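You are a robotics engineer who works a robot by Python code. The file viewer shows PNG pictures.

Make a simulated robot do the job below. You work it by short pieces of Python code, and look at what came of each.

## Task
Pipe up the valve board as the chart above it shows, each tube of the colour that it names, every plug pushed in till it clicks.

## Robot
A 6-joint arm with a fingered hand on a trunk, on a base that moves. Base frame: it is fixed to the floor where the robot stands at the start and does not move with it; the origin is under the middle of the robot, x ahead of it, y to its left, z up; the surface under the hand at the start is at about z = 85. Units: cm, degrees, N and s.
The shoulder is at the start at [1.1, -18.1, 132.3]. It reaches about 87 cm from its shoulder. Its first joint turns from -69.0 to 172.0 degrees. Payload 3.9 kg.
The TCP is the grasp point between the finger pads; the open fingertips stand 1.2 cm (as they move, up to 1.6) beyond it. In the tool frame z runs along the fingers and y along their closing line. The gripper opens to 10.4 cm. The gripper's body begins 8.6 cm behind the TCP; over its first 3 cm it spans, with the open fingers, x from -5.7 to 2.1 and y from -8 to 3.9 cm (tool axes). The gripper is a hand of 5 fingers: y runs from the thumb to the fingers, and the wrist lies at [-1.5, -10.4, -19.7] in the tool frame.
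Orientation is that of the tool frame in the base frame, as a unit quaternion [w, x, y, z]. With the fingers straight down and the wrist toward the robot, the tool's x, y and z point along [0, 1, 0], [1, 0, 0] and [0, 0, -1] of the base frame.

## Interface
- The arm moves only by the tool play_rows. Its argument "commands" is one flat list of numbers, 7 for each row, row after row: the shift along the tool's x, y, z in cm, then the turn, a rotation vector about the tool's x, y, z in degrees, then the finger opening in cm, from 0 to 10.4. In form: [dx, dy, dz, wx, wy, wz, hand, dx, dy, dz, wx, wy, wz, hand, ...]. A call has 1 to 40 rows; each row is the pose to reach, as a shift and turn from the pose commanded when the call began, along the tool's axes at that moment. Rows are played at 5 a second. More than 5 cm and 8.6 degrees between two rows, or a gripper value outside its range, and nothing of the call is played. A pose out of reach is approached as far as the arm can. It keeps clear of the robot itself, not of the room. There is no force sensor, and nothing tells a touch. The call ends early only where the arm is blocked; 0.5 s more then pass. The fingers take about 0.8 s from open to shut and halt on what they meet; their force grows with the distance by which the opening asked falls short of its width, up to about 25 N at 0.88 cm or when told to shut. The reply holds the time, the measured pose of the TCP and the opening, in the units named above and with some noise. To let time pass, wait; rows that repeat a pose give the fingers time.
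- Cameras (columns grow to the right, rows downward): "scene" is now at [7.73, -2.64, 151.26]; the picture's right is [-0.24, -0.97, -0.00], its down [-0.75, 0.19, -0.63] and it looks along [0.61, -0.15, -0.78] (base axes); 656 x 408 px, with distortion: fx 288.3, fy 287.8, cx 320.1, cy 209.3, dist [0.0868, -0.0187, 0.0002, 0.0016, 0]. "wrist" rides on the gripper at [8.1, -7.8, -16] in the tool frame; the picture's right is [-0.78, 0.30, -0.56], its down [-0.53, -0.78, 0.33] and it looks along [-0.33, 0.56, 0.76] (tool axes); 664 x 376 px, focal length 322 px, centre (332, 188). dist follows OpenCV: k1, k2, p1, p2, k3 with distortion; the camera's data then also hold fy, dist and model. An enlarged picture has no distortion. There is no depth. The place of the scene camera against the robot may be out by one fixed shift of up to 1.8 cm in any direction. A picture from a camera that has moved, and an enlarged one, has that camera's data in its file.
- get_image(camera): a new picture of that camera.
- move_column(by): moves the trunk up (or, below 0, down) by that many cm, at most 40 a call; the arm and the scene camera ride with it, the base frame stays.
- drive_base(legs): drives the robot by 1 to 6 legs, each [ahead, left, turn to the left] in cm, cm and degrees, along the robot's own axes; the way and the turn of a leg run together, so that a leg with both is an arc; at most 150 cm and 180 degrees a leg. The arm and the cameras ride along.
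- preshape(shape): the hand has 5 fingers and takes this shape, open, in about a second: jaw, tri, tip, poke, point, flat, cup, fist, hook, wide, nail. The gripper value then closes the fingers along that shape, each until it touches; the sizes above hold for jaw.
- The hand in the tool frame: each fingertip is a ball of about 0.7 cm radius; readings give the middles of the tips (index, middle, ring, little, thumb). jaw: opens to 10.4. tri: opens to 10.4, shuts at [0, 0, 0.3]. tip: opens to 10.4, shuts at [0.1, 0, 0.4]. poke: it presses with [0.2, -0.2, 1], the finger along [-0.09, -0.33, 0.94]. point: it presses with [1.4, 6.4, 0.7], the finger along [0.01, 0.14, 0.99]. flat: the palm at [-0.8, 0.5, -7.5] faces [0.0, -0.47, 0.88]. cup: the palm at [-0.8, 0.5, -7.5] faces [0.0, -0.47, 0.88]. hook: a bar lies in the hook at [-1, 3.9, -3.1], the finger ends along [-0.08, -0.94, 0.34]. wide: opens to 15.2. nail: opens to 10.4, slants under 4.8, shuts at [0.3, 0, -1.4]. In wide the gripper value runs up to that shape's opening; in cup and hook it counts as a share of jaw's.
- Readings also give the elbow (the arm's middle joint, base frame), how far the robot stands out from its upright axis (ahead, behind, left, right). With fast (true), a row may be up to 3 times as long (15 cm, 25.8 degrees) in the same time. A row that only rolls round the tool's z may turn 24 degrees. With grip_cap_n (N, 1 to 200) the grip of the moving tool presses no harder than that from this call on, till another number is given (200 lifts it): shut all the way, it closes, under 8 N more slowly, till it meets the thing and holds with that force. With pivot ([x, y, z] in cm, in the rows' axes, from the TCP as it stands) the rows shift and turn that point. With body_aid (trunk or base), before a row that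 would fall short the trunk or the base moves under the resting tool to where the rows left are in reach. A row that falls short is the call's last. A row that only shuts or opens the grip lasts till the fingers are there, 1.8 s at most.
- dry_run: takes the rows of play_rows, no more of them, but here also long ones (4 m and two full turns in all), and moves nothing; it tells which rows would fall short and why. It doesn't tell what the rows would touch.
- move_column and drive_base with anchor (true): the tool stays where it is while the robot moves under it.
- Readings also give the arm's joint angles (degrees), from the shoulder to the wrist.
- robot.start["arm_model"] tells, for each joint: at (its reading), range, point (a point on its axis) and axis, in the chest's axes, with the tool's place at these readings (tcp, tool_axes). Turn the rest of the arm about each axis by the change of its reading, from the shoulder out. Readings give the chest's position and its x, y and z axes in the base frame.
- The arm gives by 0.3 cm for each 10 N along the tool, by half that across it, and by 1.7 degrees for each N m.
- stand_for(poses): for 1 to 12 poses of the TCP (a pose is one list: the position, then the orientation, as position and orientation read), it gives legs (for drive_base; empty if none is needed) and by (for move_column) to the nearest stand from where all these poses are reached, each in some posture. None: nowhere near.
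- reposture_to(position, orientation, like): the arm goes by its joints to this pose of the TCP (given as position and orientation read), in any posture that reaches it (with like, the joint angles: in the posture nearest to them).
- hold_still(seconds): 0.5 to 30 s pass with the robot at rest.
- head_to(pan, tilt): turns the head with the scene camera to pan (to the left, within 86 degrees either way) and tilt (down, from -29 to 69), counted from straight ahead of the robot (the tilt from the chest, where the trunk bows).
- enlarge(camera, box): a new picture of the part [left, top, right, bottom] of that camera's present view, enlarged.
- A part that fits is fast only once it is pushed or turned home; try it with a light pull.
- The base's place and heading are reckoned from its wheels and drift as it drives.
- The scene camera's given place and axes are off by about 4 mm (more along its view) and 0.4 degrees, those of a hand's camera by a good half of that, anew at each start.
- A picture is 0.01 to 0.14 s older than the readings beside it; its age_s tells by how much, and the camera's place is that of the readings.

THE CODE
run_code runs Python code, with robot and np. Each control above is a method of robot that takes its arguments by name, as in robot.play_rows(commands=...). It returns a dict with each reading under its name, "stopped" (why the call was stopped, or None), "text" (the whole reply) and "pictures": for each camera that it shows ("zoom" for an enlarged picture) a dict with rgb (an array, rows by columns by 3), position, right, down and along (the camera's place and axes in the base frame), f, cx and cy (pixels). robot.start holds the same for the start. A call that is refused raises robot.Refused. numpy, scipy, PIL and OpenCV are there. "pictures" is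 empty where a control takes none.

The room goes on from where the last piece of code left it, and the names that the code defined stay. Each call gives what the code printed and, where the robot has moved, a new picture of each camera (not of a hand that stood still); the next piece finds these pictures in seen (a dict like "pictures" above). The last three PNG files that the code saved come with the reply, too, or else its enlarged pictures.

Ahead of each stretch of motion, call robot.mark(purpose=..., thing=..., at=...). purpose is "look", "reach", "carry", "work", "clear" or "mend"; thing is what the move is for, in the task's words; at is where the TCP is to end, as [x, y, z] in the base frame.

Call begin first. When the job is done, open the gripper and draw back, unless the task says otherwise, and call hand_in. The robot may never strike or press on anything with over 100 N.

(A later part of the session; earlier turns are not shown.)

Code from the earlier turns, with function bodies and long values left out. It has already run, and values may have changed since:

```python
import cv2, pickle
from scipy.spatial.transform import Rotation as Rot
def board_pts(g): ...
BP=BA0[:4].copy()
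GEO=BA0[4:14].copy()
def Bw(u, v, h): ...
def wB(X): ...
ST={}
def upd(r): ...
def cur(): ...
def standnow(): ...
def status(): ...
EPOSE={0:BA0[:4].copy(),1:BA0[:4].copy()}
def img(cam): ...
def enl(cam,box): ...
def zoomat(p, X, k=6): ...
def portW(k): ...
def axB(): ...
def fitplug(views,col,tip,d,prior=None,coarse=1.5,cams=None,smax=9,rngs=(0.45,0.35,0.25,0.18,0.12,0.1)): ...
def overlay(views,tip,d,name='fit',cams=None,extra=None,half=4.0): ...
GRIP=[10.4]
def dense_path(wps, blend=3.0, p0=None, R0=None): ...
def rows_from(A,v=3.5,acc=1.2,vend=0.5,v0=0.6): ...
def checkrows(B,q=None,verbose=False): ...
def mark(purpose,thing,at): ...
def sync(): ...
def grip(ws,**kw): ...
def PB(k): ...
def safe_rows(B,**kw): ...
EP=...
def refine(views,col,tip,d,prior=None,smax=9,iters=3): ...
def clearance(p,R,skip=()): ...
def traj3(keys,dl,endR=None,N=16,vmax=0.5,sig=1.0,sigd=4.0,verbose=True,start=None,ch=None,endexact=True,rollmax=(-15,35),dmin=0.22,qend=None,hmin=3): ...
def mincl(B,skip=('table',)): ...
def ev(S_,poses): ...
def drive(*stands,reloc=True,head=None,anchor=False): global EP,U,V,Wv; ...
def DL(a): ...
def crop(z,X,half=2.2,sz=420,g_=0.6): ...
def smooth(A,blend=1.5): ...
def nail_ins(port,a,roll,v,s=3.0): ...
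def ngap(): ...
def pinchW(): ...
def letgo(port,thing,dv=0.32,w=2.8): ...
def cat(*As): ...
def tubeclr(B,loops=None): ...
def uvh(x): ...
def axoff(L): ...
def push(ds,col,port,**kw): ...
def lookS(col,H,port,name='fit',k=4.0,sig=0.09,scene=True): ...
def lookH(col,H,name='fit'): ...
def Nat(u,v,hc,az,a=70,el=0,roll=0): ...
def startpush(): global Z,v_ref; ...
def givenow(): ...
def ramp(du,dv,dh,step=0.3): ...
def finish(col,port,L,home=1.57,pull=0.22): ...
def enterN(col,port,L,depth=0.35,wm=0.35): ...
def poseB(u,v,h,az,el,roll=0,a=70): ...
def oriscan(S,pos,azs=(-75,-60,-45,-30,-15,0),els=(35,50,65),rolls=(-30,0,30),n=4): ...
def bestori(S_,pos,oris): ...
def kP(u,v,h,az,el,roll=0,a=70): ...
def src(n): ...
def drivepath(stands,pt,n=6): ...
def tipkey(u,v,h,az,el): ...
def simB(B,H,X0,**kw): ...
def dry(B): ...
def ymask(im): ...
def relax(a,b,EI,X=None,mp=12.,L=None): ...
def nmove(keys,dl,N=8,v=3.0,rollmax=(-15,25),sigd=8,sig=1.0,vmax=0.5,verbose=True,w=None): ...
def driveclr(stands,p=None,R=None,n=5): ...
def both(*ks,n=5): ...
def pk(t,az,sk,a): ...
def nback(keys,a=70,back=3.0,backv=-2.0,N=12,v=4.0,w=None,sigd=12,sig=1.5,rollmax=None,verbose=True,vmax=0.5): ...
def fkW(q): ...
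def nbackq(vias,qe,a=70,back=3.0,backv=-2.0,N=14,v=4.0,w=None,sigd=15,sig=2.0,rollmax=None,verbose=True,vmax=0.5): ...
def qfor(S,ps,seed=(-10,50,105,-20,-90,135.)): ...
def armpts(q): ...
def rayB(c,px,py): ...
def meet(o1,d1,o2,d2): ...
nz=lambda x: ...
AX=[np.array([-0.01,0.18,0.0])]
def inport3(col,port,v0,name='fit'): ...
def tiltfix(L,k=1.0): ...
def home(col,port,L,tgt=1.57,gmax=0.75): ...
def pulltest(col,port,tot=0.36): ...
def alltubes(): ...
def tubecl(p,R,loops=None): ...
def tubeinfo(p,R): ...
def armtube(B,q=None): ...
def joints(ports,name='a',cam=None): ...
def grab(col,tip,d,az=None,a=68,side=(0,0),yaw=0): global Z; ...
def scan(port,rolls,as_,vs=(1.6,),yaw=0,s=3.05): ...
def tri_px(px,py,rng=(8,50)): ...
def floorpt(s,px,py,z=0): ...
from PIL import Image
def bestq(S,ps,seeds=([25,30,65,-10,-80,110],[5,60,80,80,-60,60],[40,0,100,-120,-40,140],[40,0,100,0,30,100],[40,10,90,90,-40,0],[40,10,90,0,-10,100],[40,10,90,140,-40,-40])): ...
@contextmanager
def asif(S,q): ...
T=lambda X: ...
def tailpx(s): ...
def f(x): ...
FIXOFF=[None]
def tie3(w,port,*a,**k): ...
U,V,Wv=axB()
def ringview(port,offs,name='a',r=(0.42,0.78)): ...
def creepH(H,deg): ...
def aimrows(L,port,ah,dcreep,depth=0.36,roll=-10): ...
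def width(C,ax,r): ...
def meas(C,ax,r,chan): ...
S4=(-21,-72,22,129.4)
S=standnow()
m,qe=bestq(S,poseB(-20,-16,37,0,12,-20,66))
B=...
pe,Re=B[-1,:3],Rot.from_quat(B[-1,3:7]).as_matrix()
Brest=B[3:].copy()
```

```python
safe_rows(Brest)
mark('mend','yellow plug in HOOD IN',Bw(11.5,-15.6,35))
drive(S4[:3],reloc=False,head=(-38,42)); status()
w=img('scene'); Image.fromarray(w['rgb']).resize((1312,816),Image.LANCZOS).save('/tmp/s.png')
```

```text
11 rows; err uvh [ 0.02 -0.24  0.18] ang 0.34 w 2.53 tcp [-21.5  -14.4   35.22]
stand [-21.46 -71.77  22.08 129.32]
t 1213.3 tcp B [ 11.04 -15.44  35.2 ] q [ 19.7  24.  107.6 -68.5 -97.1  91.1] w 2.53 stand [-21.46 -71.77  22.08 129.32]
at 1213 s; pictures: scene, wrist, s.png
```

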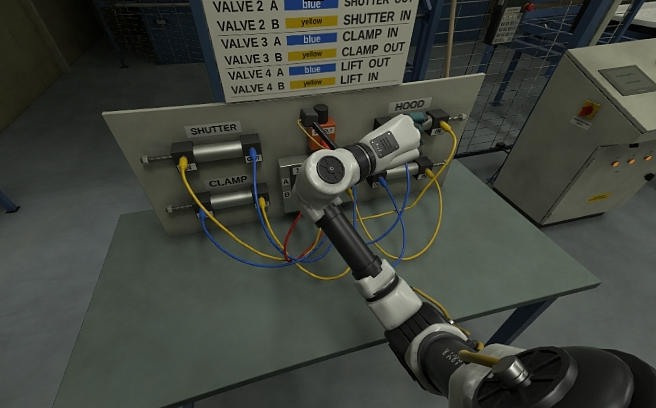

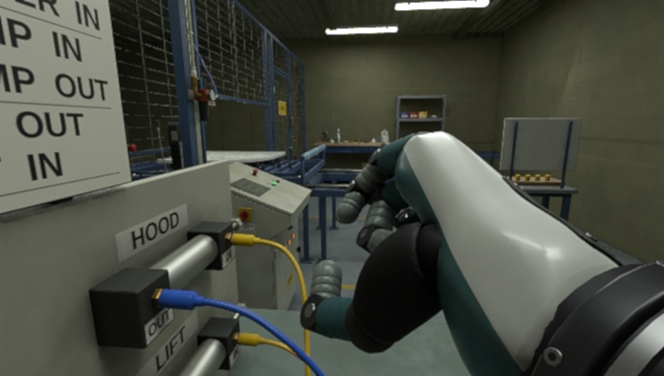

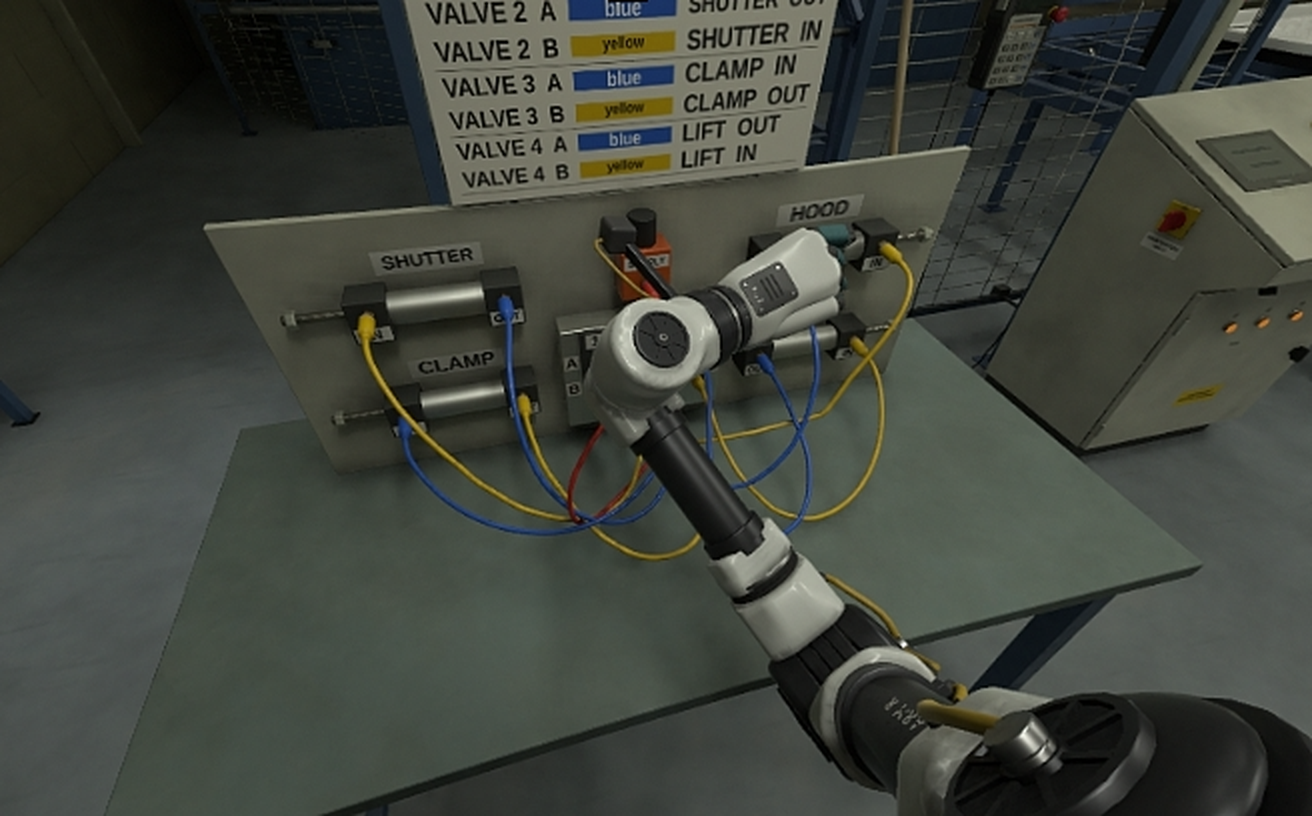

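```python
COL={k:('red' if k in('P','SUP') else 'blue' if k in ('1A','2A','3A','4A','HOOD_OUT','SHUT_OUT','CLAMP_IN','LIFT_OUT') else 'yellow') for k in board_pts(GEO)}
def fitin(k,cams,coarse=0.9,v0=1.56,fixh=True):
    X=portW(k); zs=[zoomat(img(c_),X-1.5*V,6) for c_ in cams]
    pr=lambda t,e:[(e@U)/0.02,e[2]/0.02]+([(t[2]-X[2])/0.02] if fixh else [])
    t_,d_,_=fitplug(zs,COL[k],X+v0*V,V,prior=pr,coarse=coarse); t_,d_,info=refine(zs,COL[k],t_,d_,pr,iters=2)
    return t_,d_,zs,int((np.abs(info['rr'])<0.05).sum())
res={}; ims=[]
for k,cams in [('SHUT_IN',['scene']),('SHUT_OUT',['scene']),('CLAMP_OUT',['scene']),('LIFT_OUT',['scene']),('HOOD_IN',['scene']),('HOOD_IN',['wrist']),('HOOD_OUT',['wrist']),('LIFT_IN',['wrist'])]:
    t_,d_,zs,n=fitin(k,cams); res[k,cams[0]]=t_; print(k,cams,(wB(t_)-PB(k)-[0,1.56,0]).round(2),n); overlay(zs,t_,d_,'tmp',half=3.4); ims.append(np.array(Image.open('tmp.png').resize((330,278))))
Image.fromarray(np.vstack([np.hstack(ims[:4]),np.hstack(ims[4:])])).save('a.png')
```

```text
SHUT_IN ['scene'] [-0.21 -0.31  0.  ] 36
SHUT_OUT ['scene'] [-0.3  -0.08  0.01] 46
CLAMP_OUT ['scene'] [-0.25 -0.32  0.  ] 24
LIFT_OUT ['scene'] [-0.25 -0.15  0.  ] 26
HOOD_IN ['scene'] [-0.26 -0.37  0.  ] 36
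HOOD_IN ['wrist'] [-0.59 -0.41  0.01] 53
HOOD_OUT ['wrist'] [-0.54 -0.37  0.01] 38
LIFT_IN ['wrist'] [-0.46 -0.3   0.01] 46
at 1213 s; pictures: tmp.png, a.png
```

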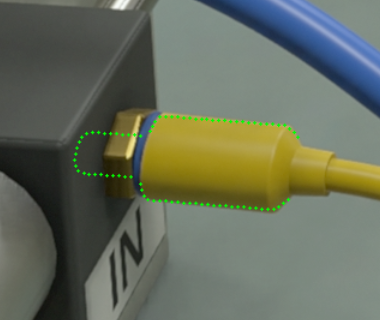

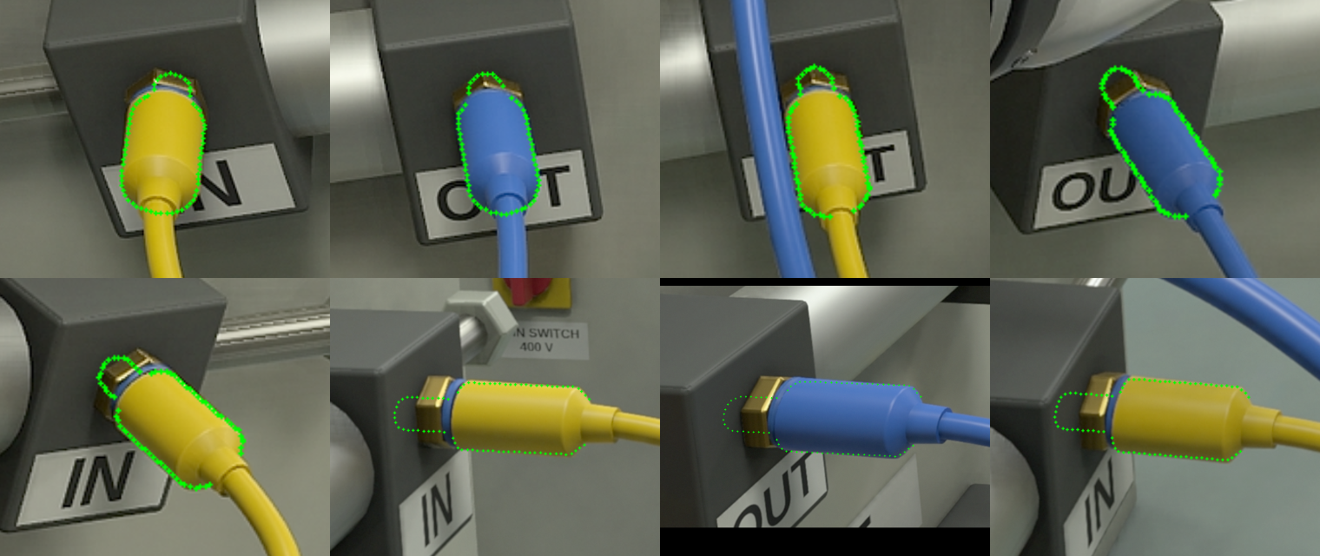

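```python
dl_=-0.27*U-0.22*V; BP[:2]+=dl_[:2]; EPOSE[EP]=BP.copy(); U,V,Wv=axB()
import types
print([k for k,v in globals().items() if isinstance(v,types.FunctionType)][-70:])
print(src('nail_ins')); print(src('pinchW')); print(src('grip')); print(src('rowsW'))
S=standnow(); print({r:int(ev([S],[(wB(nail_ins('HOOD_IN',66,r,v)[0]+[0,0,hh]),0,r,0,66) for v,hh in ((-1,5),(1.4,2.5),(2.4,0))])[0].min()) for r in (-20,-10,0,10)})
```

```text
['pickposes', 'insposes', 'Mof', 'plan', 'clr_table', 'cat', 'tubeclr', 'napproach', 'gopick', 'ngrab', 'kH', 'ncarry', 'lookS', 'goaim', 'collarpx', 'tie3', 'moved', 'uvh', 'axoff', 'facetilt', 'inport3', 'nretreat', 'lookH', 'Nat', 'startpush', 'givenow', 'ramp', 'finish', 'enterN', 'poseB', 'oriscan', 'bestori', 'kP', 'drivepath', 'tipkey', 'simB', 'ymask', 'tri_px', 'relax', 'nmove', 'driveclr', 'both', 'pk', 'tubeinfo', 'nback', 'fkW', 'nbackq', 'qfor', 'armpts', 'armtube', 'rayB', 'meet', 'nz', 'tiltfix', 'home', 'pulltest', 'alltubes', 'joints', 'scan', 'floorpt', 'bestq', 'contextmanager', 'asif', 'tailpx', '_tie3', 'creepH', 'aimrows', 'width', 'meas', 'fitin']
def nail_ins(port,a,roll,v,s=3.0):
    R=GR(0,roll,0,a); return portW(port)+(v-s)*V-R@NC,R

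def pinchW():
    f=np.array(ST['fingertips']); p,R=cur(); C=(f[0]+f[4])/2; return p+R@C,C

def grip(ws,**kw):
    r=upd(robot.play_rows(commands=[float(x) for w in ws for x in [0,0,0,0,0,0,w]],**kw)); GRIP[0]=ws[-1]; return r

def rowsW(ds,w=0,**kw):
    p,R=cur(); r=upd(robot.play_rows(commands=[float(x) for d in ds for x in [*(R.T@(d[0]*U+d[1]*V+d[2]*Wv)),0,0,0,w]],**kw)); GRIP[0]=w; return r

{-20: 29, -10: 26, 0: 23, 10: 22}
at 1213 s; pictures: none, as the robot has not moved
```

```python
RL=-10; AI=68
pg,Rg=nail_ins('HOOD_IN',AI,RL,1.45,s=3.1); nrm=Rg@np.array([np.cos(np.radians(AI)),0,-np.sin(np.radians(AI))]); print(uvh(nrm))
ph=pg+2.3*nrm; pp=pg+5.0*nrm-1.5*V
A=traj3([kP(23,-11,36,0,12,-25,AI),(pp,Rg@DL(AI))],DL(AI),endR=Rg,N=10,sigd=10,sig=1.0,rollmax=(-45,5),vmax=3.5,hmin=2)
A=smooth(cat(A,dense_path([(ph,Rg,GRIP[0])],blend=0,p0=A[-1,:3],R0=Rg))); B=rows_from(A,v=3.5,vend=0.4); B[:,7]=GRIP[0]
print(len(B),checkrows(B),mincl(B),dry(B)); print(tubeclr(B)); print(armtube(B)); print(clearance(pg+0.6*V,Rg,skip=('portHOOD_IN',)),tubecl(pg,Rg))
```

```text
[-0.17 -0.    0.98]
[ 11. -15.  35.] az 3 el 22 roll -41 [ 20.  25. 107. -68. -97.  92.] det -0.85
[ 16. -13.  35.] az 0 el 18 roll -42 [  20.   33.  102.  -59. -100.   92.] det -0.84
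[ 21. -12.  35.] az -2 el 12 roll -41 [  23.   40.   96.  -48. -101.   92.] det -0.83
[25. -9. 34.] az -4 el 7 roll -35 [  28.   45.   88.  -37. -100.   90.] det -0.83
[28. -6. 33.] az -3 el 1 roll -25 [ 36.  48.  77. -23. -96.  88.] det -0.85
[32. -3. 31.] az 0 el 0 roll -10 [ 46.  50.  63.  -9. -90.  84.] det -0.79
12 {'margin': 13.8, 'maxstep': 7.9, 'arm_clear': 18.7, 'q': array([ 48.,  48.,  56., -12., -84.,  85.])} (1.0, 'portHOOD_IN', 0) ok
[10.0, 9.2, 8.7, 7.6, 6.9, 6.7, 7.1, 5.8, 4.7, 3.6, 2.3, 1.8]
[8.4, 7.4, 6.6, 6.8, 8.0, 9.8, 12.0, 12.9, 13.0, 12.6, 11.0, 10.2]
[(1.3, 'HOOD', 0), (2.4, 'chart', 'cam')] 0.14895081672464955
at 1213 s; pictures: scene, wrist
```

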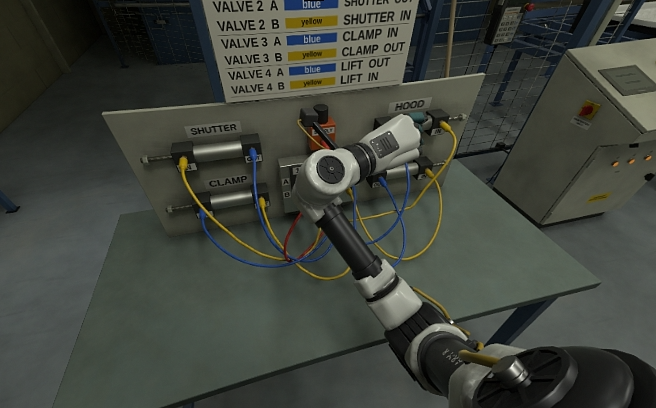

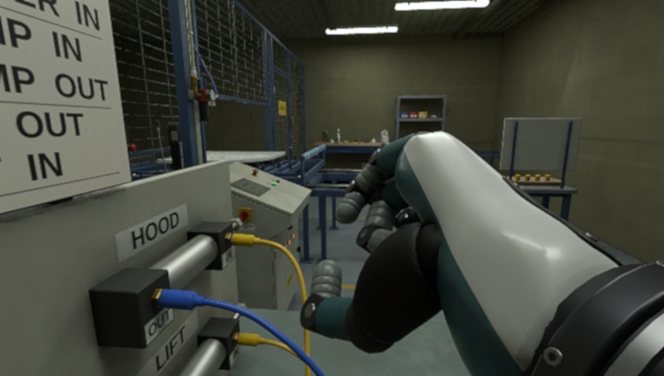

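```python
mark('mend','yellow plug in HOOD IN',pg); safe_rows(B); sync()
t1,d1,zs,n=fitin('HOOD_IN',['wrist'],coarse=0.5,v0=1.42); print(wB(t1)-PB('HOOD_IN'),n); overlay(zs,t1,d1,'fit',half=3.4)
print(wB(pinchW()[0])-PB('HOOD_IN'),ngap())
joints(['HOOD_IN','LIFT_IN','HOOD_OUT','LIFT_OUT'],name='j0')
```

```text
12 rows; err uvh [ 0.03  0.05 -0.03] ang 0.36 w 2.53 tcp [32.36 -1.28 28.32]
[0.14 1.31 0.  ] 32
[-0.39 -1.78  2.24] [ 4.03 -0.03 -1.4  -1.48  0.16  0.15]
camera at [21.5  0.  44.6]
at 1216 s; pictures: scene, wrist, fit.png, j0.png
```

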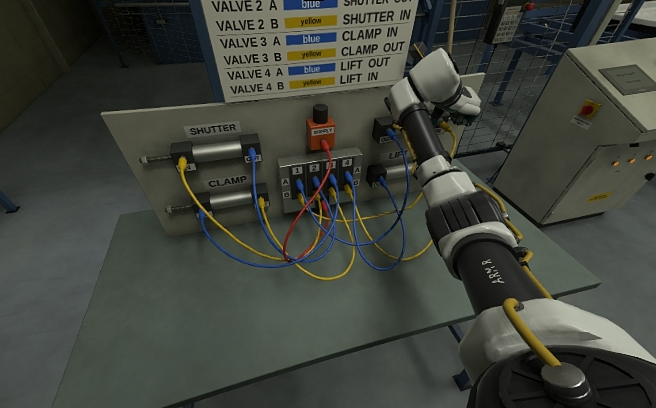

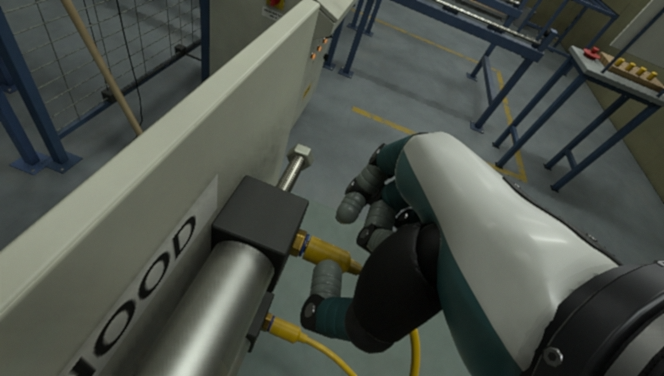

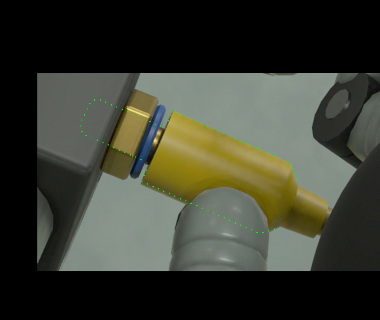

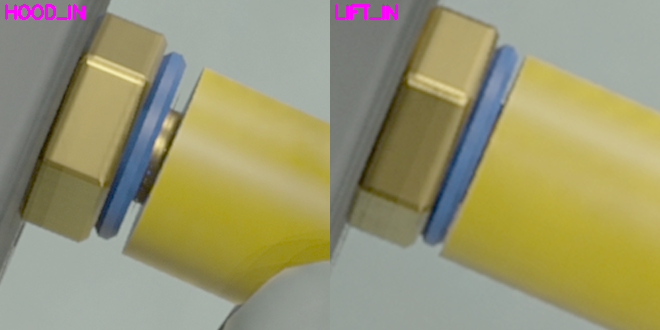

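```python
p,R=cur(); D=Bw(*(PB('HOOD_IN')+[0.14,-1.72,-0.06]))-pinchW()[0]; lat=D+2.3*nrm; print(uvh(D),uvh(lat))
ds=[tuple(uvh(lat-s*nrm)) for s in (0.5,1.4,2.1,2.3)]; w_=GRIP[0]
rows=[[*(R.T@(x[0]*U+x[1]*V+x[2]*Wv)),0,0,0,w_] for x in ds]; rows+=[rows[-1][:6]+[0]]
upd(robot.play_rows(commands=[float(x) for row in rows for x in row],grip_cap_n=6)); GRIP[0]=0
grip([0],grip_cap_n=14); sync(); print(wB(pinchW()[0])-PB('HOOD_IN'),ngap(),ST['grip_width'])
FIXOFF[0]=(-0.1,0.06,-0.06); AX[0]=np.array([0,0.12,0.02]); startpush(); L=inport3('yellow','HOOD_IN',1.38)
joints(['HOOD_IN'],name='j0')
```

```text
[ 0.53  0.06 -2.3 ] [ 0.13  0.06 -0.04]
[ 0.02 -1.54  0.08] [ 2.35 -0.2  -1.38 -1.53  0.3   0.26] 0.89
   depth 1.49 az -1.8 el -0.3 a 67.3 pts 31 face -0.1 70 fit -0.1 axis at pinch [ 0.04 -1.47  0.03]
camera at [22.1  0.1 42.4]
at 1220 s; pictures: scene, wrist, fit.png, j0.png
```

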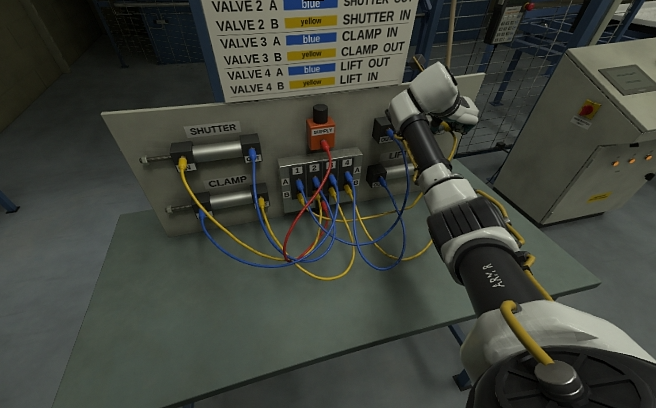

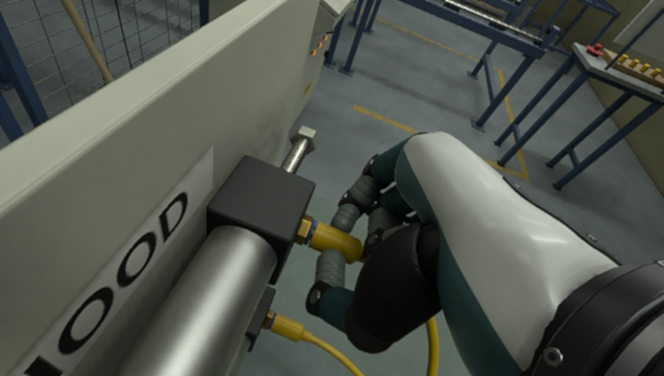

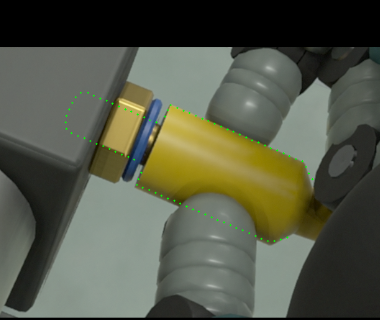

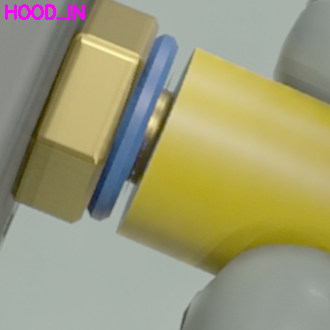

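```python
mark('mend','yellow plug in HOOD IN',cur()[0]+0.4*V)
v=push([(0,0.15,0),(0,0.45,0),(0,0.78,0)],'yellow','HOOD_IN',grip_cap_n=25); print('give',round(givenow(),2))
joints(['HOOD_IN','LIFT_IN'],name='j0')
```

```text
t 1220.6 depth (1.48, 0.74) off [-0.1   0.06 -0.06] 0 cmd 0.78 moved 0.21 pinch [-0.11 -1.33 -0.13] [ 2.34 -0.2  -1.38 -1.45  0.3   0.08]
give 0.57
camera at [22.1  0.4 42.3]
at 1221 s; pictures: scene, wrist, a.png, j0.png
```

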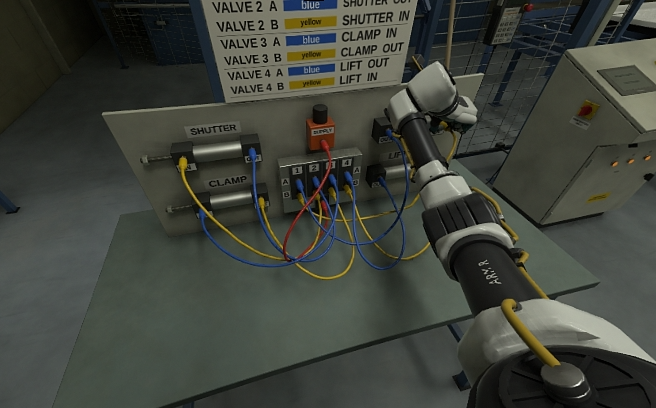

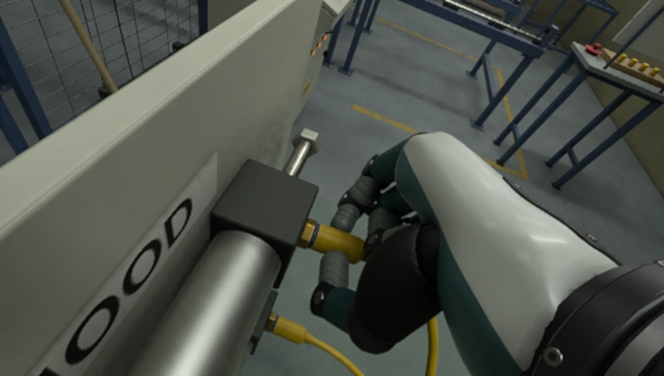

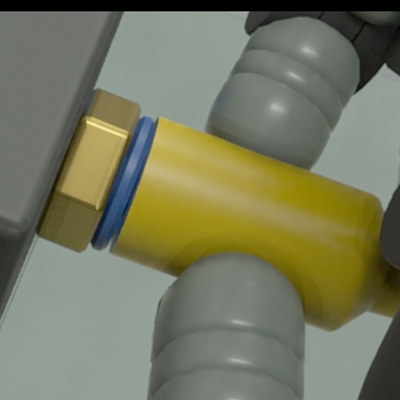

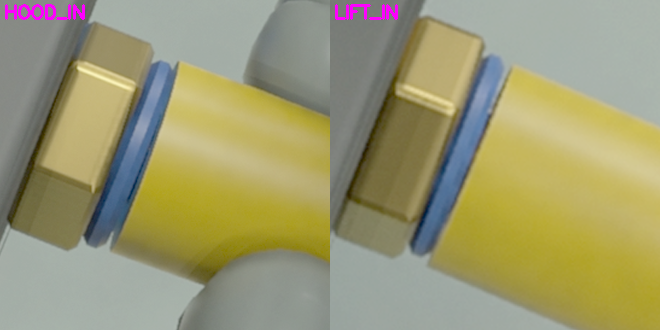

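```python
mark('work','yellow plug in HOOD IN, light pull',cur()[0]-0.4*V)
pulltest('yellow','HOOD_IN',0.38); joints(['HOOD_IN','LIFT_IN'],name='j1')
```

```text
t 1221.5 depth (1.6, 0.94) off [-0.1   0.06 -0.06] 0 cmd -0.17 moved 0.11 pinch [-0.14 -1.37 -0.07] [ 2.36 -0.23 -1.41 -1.54  0.45  0.12]
pull give -0.28
camera at [22.1  0.2 42.3]
at 1221 s; pictures: scene, wrist, a.png, j1.png
```

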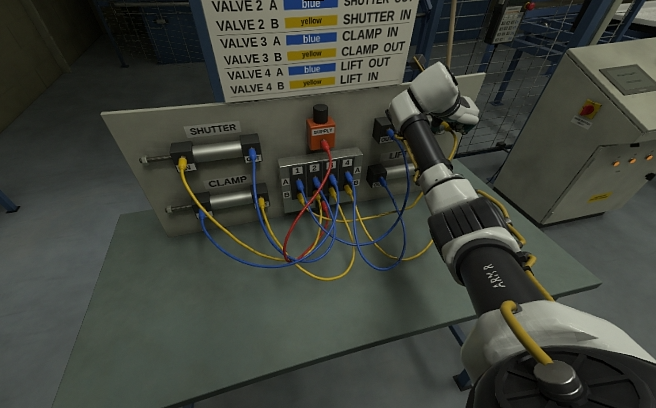

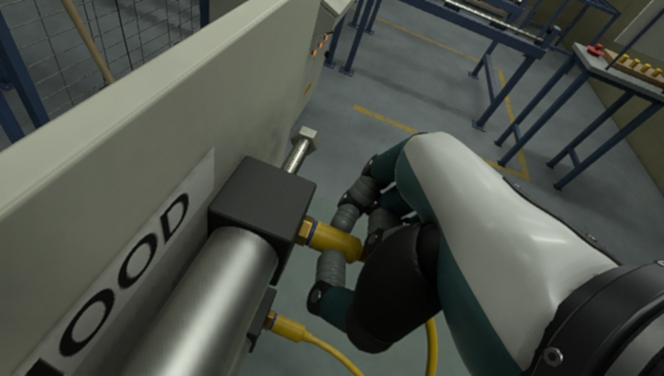

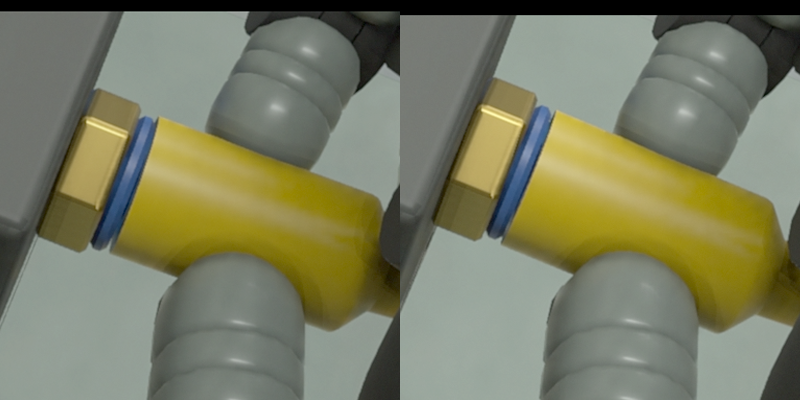

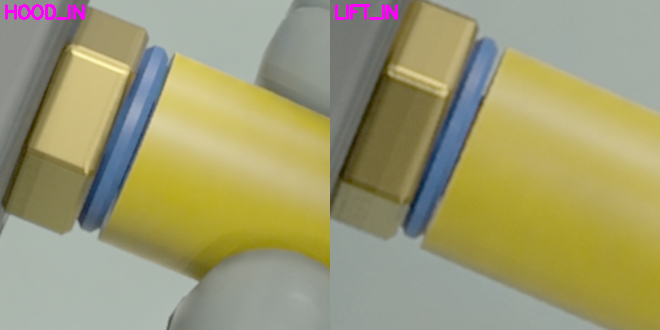

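```python
letgo('HOOD_IN','yellow tube in HOOD IN',dv=0.3,w=2.6); FIXOFF[0]=None
joints(['HOOD_IN','LIFT_IN'],name='j0')
B=nback([kP(34,-11,35,-8,3,-15,68),kP(36,-27,35,-25,5,-12,68)],a=68,back=4,backv=-1.2,N=10,sigd=12,sig=1.0,vmax=2.5,rollmax=(-35,10))
B[:,7]=np.interp(np.arange(len(B)),[0,3,len(B)-1],[2.6,2.6,7.0]); print(armtube(B),dry(B))
```

```text
camera at [22.1  0.4 42.4]
[32. -4. 30.] az 0 el 0 roll -10 [ 40.  53.  68.  -5. -91.  87.] det -0.73
[34. -8. 32.] az -2 el -8 roll -20 [ 36.  55.  73. -11. -98.  81.] det -0.67
[ 35. -12.  34.] az -5 el -20 roll -31 [  29.   58.   79.  -18. -102.   70.] det -0.59
[ 36. -16.  33.] az -13 el -39 roll -40 [  17.   60.   82.  -27. -103.   54.] det -0.54
[ 36. -21.  33.] az -49 el -48 roll -41 [  -1.   62.   82.  -43. -103.   41.] det -0.53
[ 36. -25.  33.] az -76 el -29 roll -33 [ -21.   65.   76.  -62. -104.   37.] det -0.57
21 {'margin': 11.3, 'maxstep': 6.3, 'arm_clear': 19.6, 'q': array([ -21.,   65.,   76.,  -62., -104.,   37.])} (3.9, 'portHOOD_OUT', 'cam') tubes [0.9, 2.1, 3.7, 5.1, 6.5, 7.3, 7.8, 8.2, 8.3, 6.3, 4.5, 2.4, 0.6, 0.9, 1.6, 1.6, 1.8, 2.8, 3.9, 4.3, 4.5] ok
[9.0, 11.1, 12.7, 13.2, 13.4, 13.0, 12.3, 11.3, 10.2, 9.2, 8.1, 7.1, 6.1, 5.4, 4.9, 4.8, 5.4, 6.2, 6.8, 7.0, 7.1] ok
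at 1223 s; pictures: scene, wrist, j0.png
```

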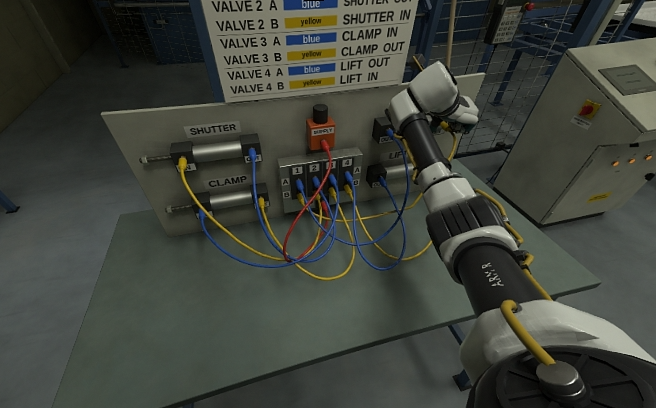

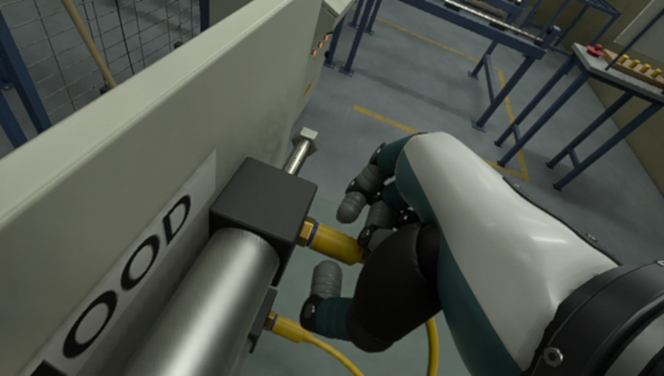

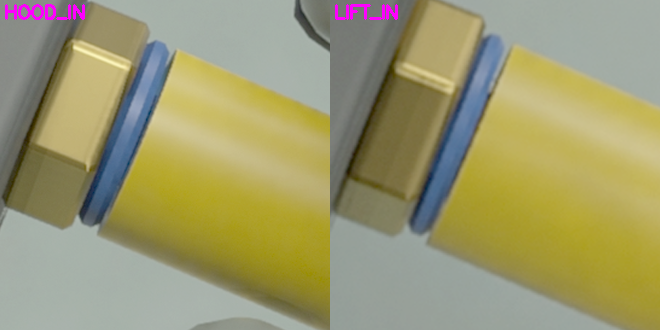

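```python
for keys in ([kP(35,-10,36,-18,8,-12,68),kP(40,-21,41,-48,15,-10,68)],[kP(36,-9,36,-20,5,-10,68),kP(43,-19,40,-55,10,-5,68)]):
    B=nback(keys,a=68,back=4,backv=-1.2,N=10,sigd=6,sig=1.5,vmax=2.5,rollmax=(-30,10))
    B[:,7]=np.interp(np.arange(len(B)),[0,3,len(B)-1],[2.6,2.6,7.0]); print(armtube(B),dry(B))
    if min(tubeclr(B)[3:])>4.5 and dry(B)=='ok' and mincl(B[3:])[0]>3: print('take'); break
```

```text
[32. -4. 30.] az 0 el 0 roll -10 [ 40.  53.  68.  -5. -91.  87.] det -0.73
[34. -7. 32.] az -10 el 3 roll -18 [ 39.  52.  69. -17. -96.  93.] det -0.76
[ 36. -10.  35.] az -20 el 7 roll -25 [  38.   52.   68.  -28. -100.   98.] det -0.79
[ 38. -12.  37.] az -30 el 10 roll -30 [  40.   53.   64.  -36. -103.  102.] det -0.82
[ 41. -15.  38.] az -38 el 13 roll -31 [  44.   53.   56.  -42. -104.  106.] det -0.81
[ 44. -17.  40.] az -46 el 16 roll -32 [  49.   55.   48.  -47. -104.  109.] det -0.75
12 {'margin': 11.1, 'maxstep': 6.3, 'arm_clear': 30.2, 'q': array([  49.,   55.,   48.,  -47., -104.,  109.])} (4.2, 'portHOOD_IN', 0) tubes [0.9, 2.0, 3.5, 4.7, 5.9, 7.0, 8.1, 9.7, 11.6, 13.5, 14.1, 14.5] ok
[9.0, 10.9, 12.3, 12.2, 12.0, 11.6, 10.9, 10.4, 10.6, 11.3, 12.0, 12.4] ok
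take
at 1223 s; pictures: scene, wrist
```

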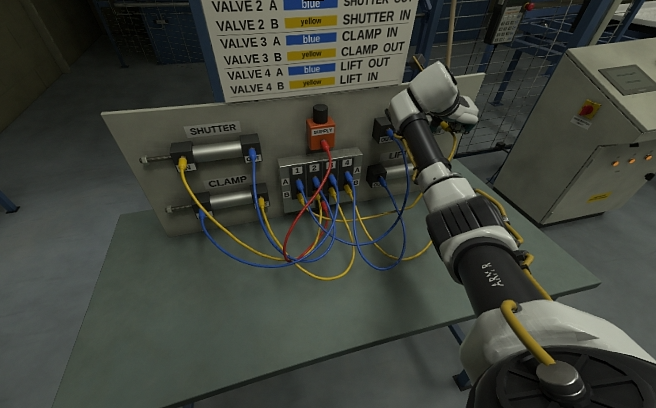

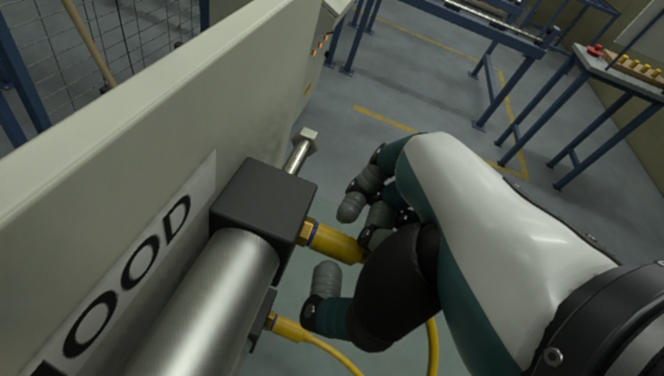

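```python
mark('clear','valve board',B[-1,:3]); safe_rows(B); status()
w=img('scene'); ims=[]
order=['SHUT_IN','SHUT_OUT','SUP','HOOD_OUT','HOOD_IN','P','CLAMP_IN','CLAMP_OUT','LIFT_OUT','LIFT_IN','1A','2A','3A','4A','1B','2B','3B','4B']
for k in order:
    X=portW(k)-1.0*V; z=zoomat(w,X,6); im=(255*(crop(z,X,half=2.2,sz=220)/255.)**0.7).astype(np.uint8).copy(); cv2.putText(im,k,(3,15),0,0.5,(255,0,255),2); ims.append(im)
Image.fromarray(np.vstack([np.hstack(ims[i:i+6]) for i in range(0,18,6)])).save('/tmp/a.png')
z=enl('scene',[140,100,470,305]); Image.fromarray(cv2.resize((255*(z['rgb']/255.)**0.75).astype(np.uint8),None,fx=2,fy=2,interpolation=cv2.INTER_CUBIC)).save('/tmp/b.png')
z=enl('scene',[200,0,430,143]); Image.fromarray(z['rgb']).save('/tmp/c.png')
```

```text
12 rows; err uvh [ 0.06 -0.27 -0.27] ang 0.4 w 7.01 tcp [ 43.58 -17.48  39.86]
t 1226.0 tcp B [ 43.58 -17.48  39.86] q [  47.6   55.6   50.6  -46.2 -105.2  108.3] w 7.01 stand [-21.19 -71.55  22.08 129.33]
at 1226 s; pictures: scene, wrist, a.png, b.png, c.png
```

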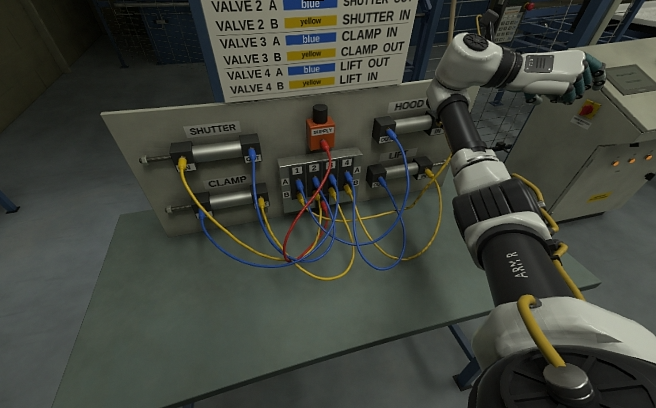

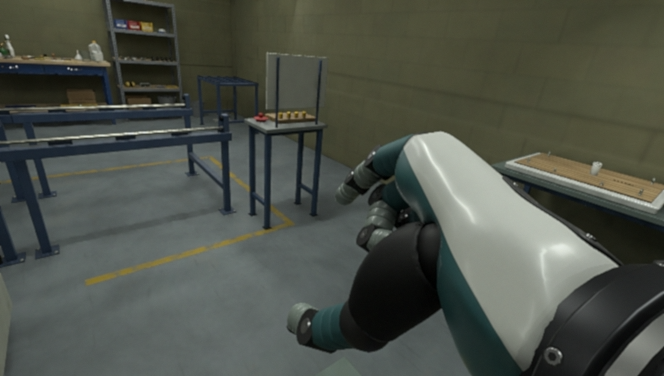

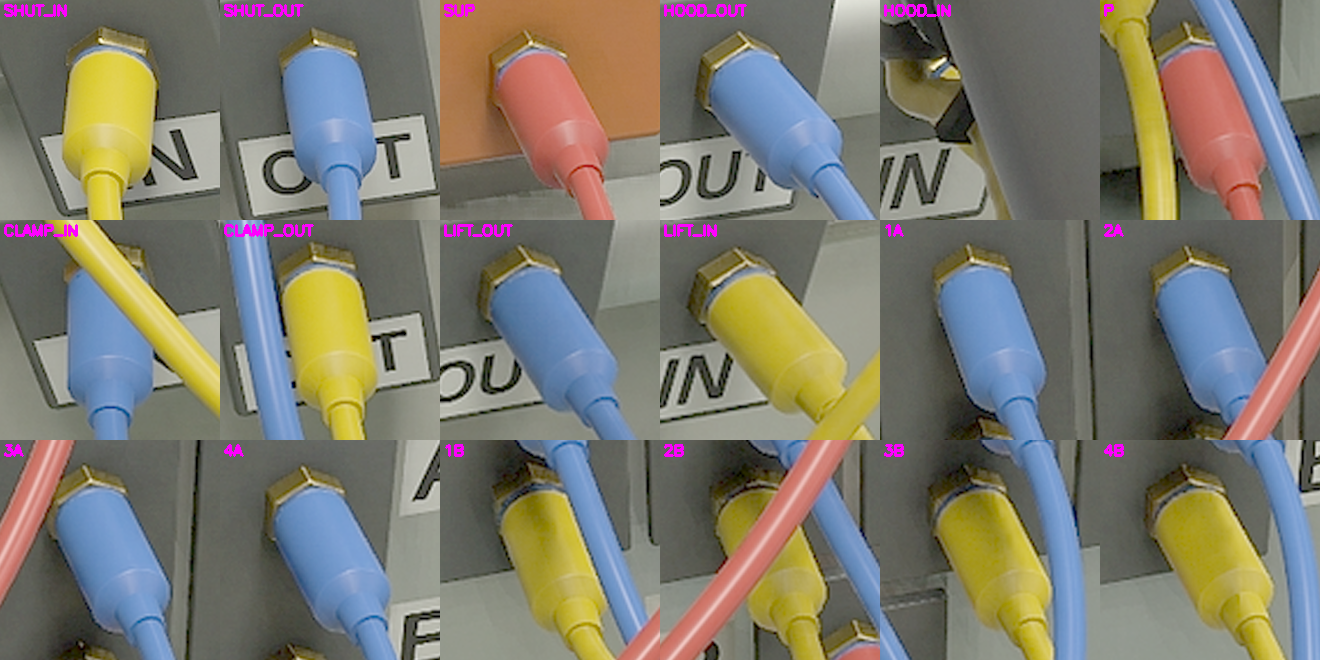

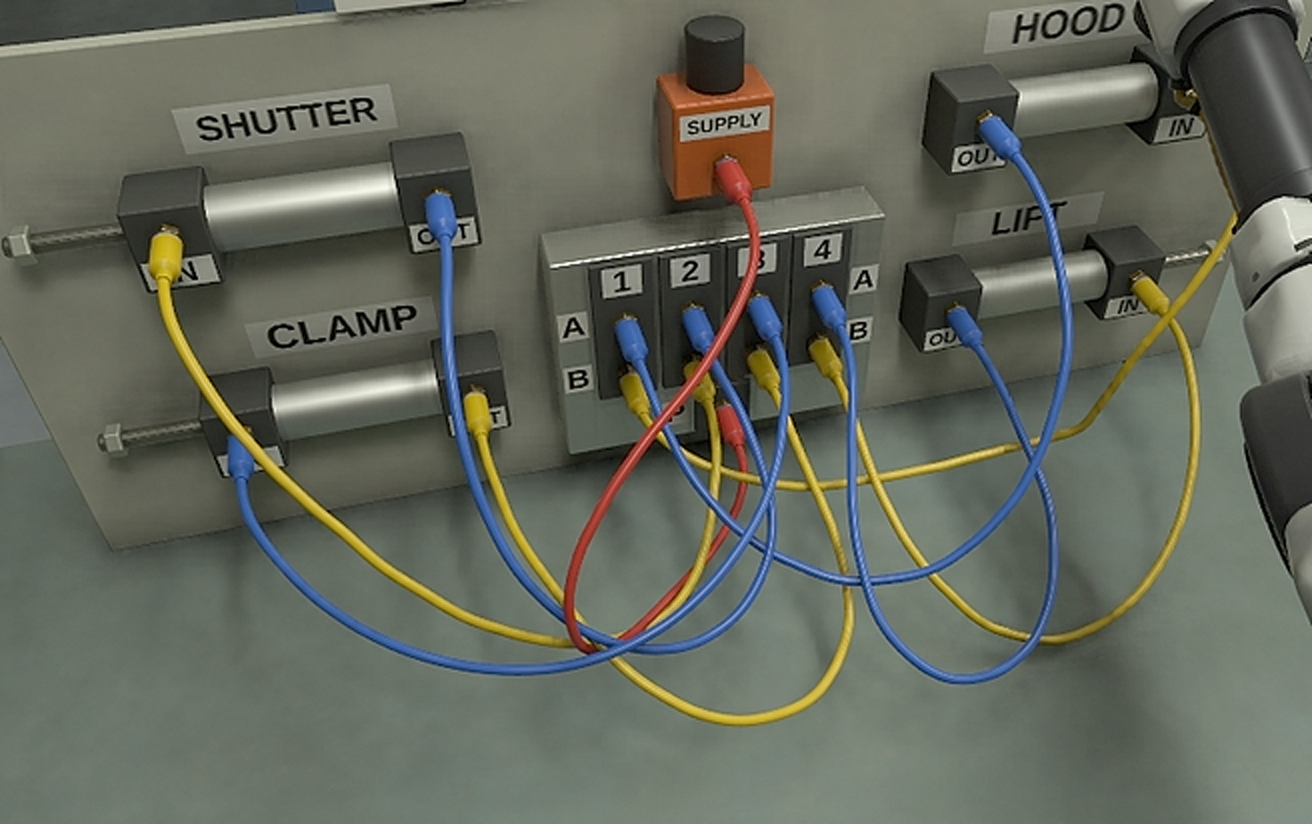

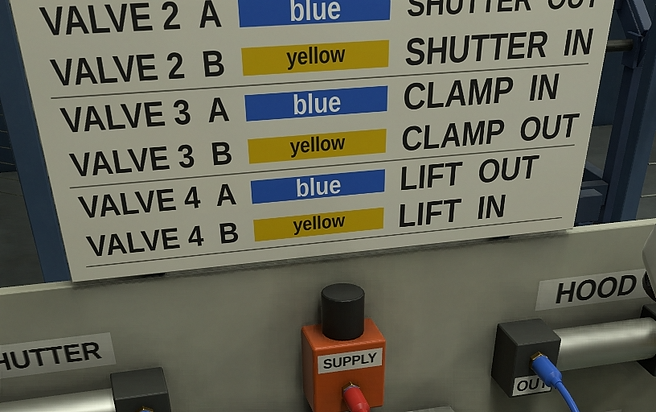

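Request:
hand_in()

```text
Handed in.
```

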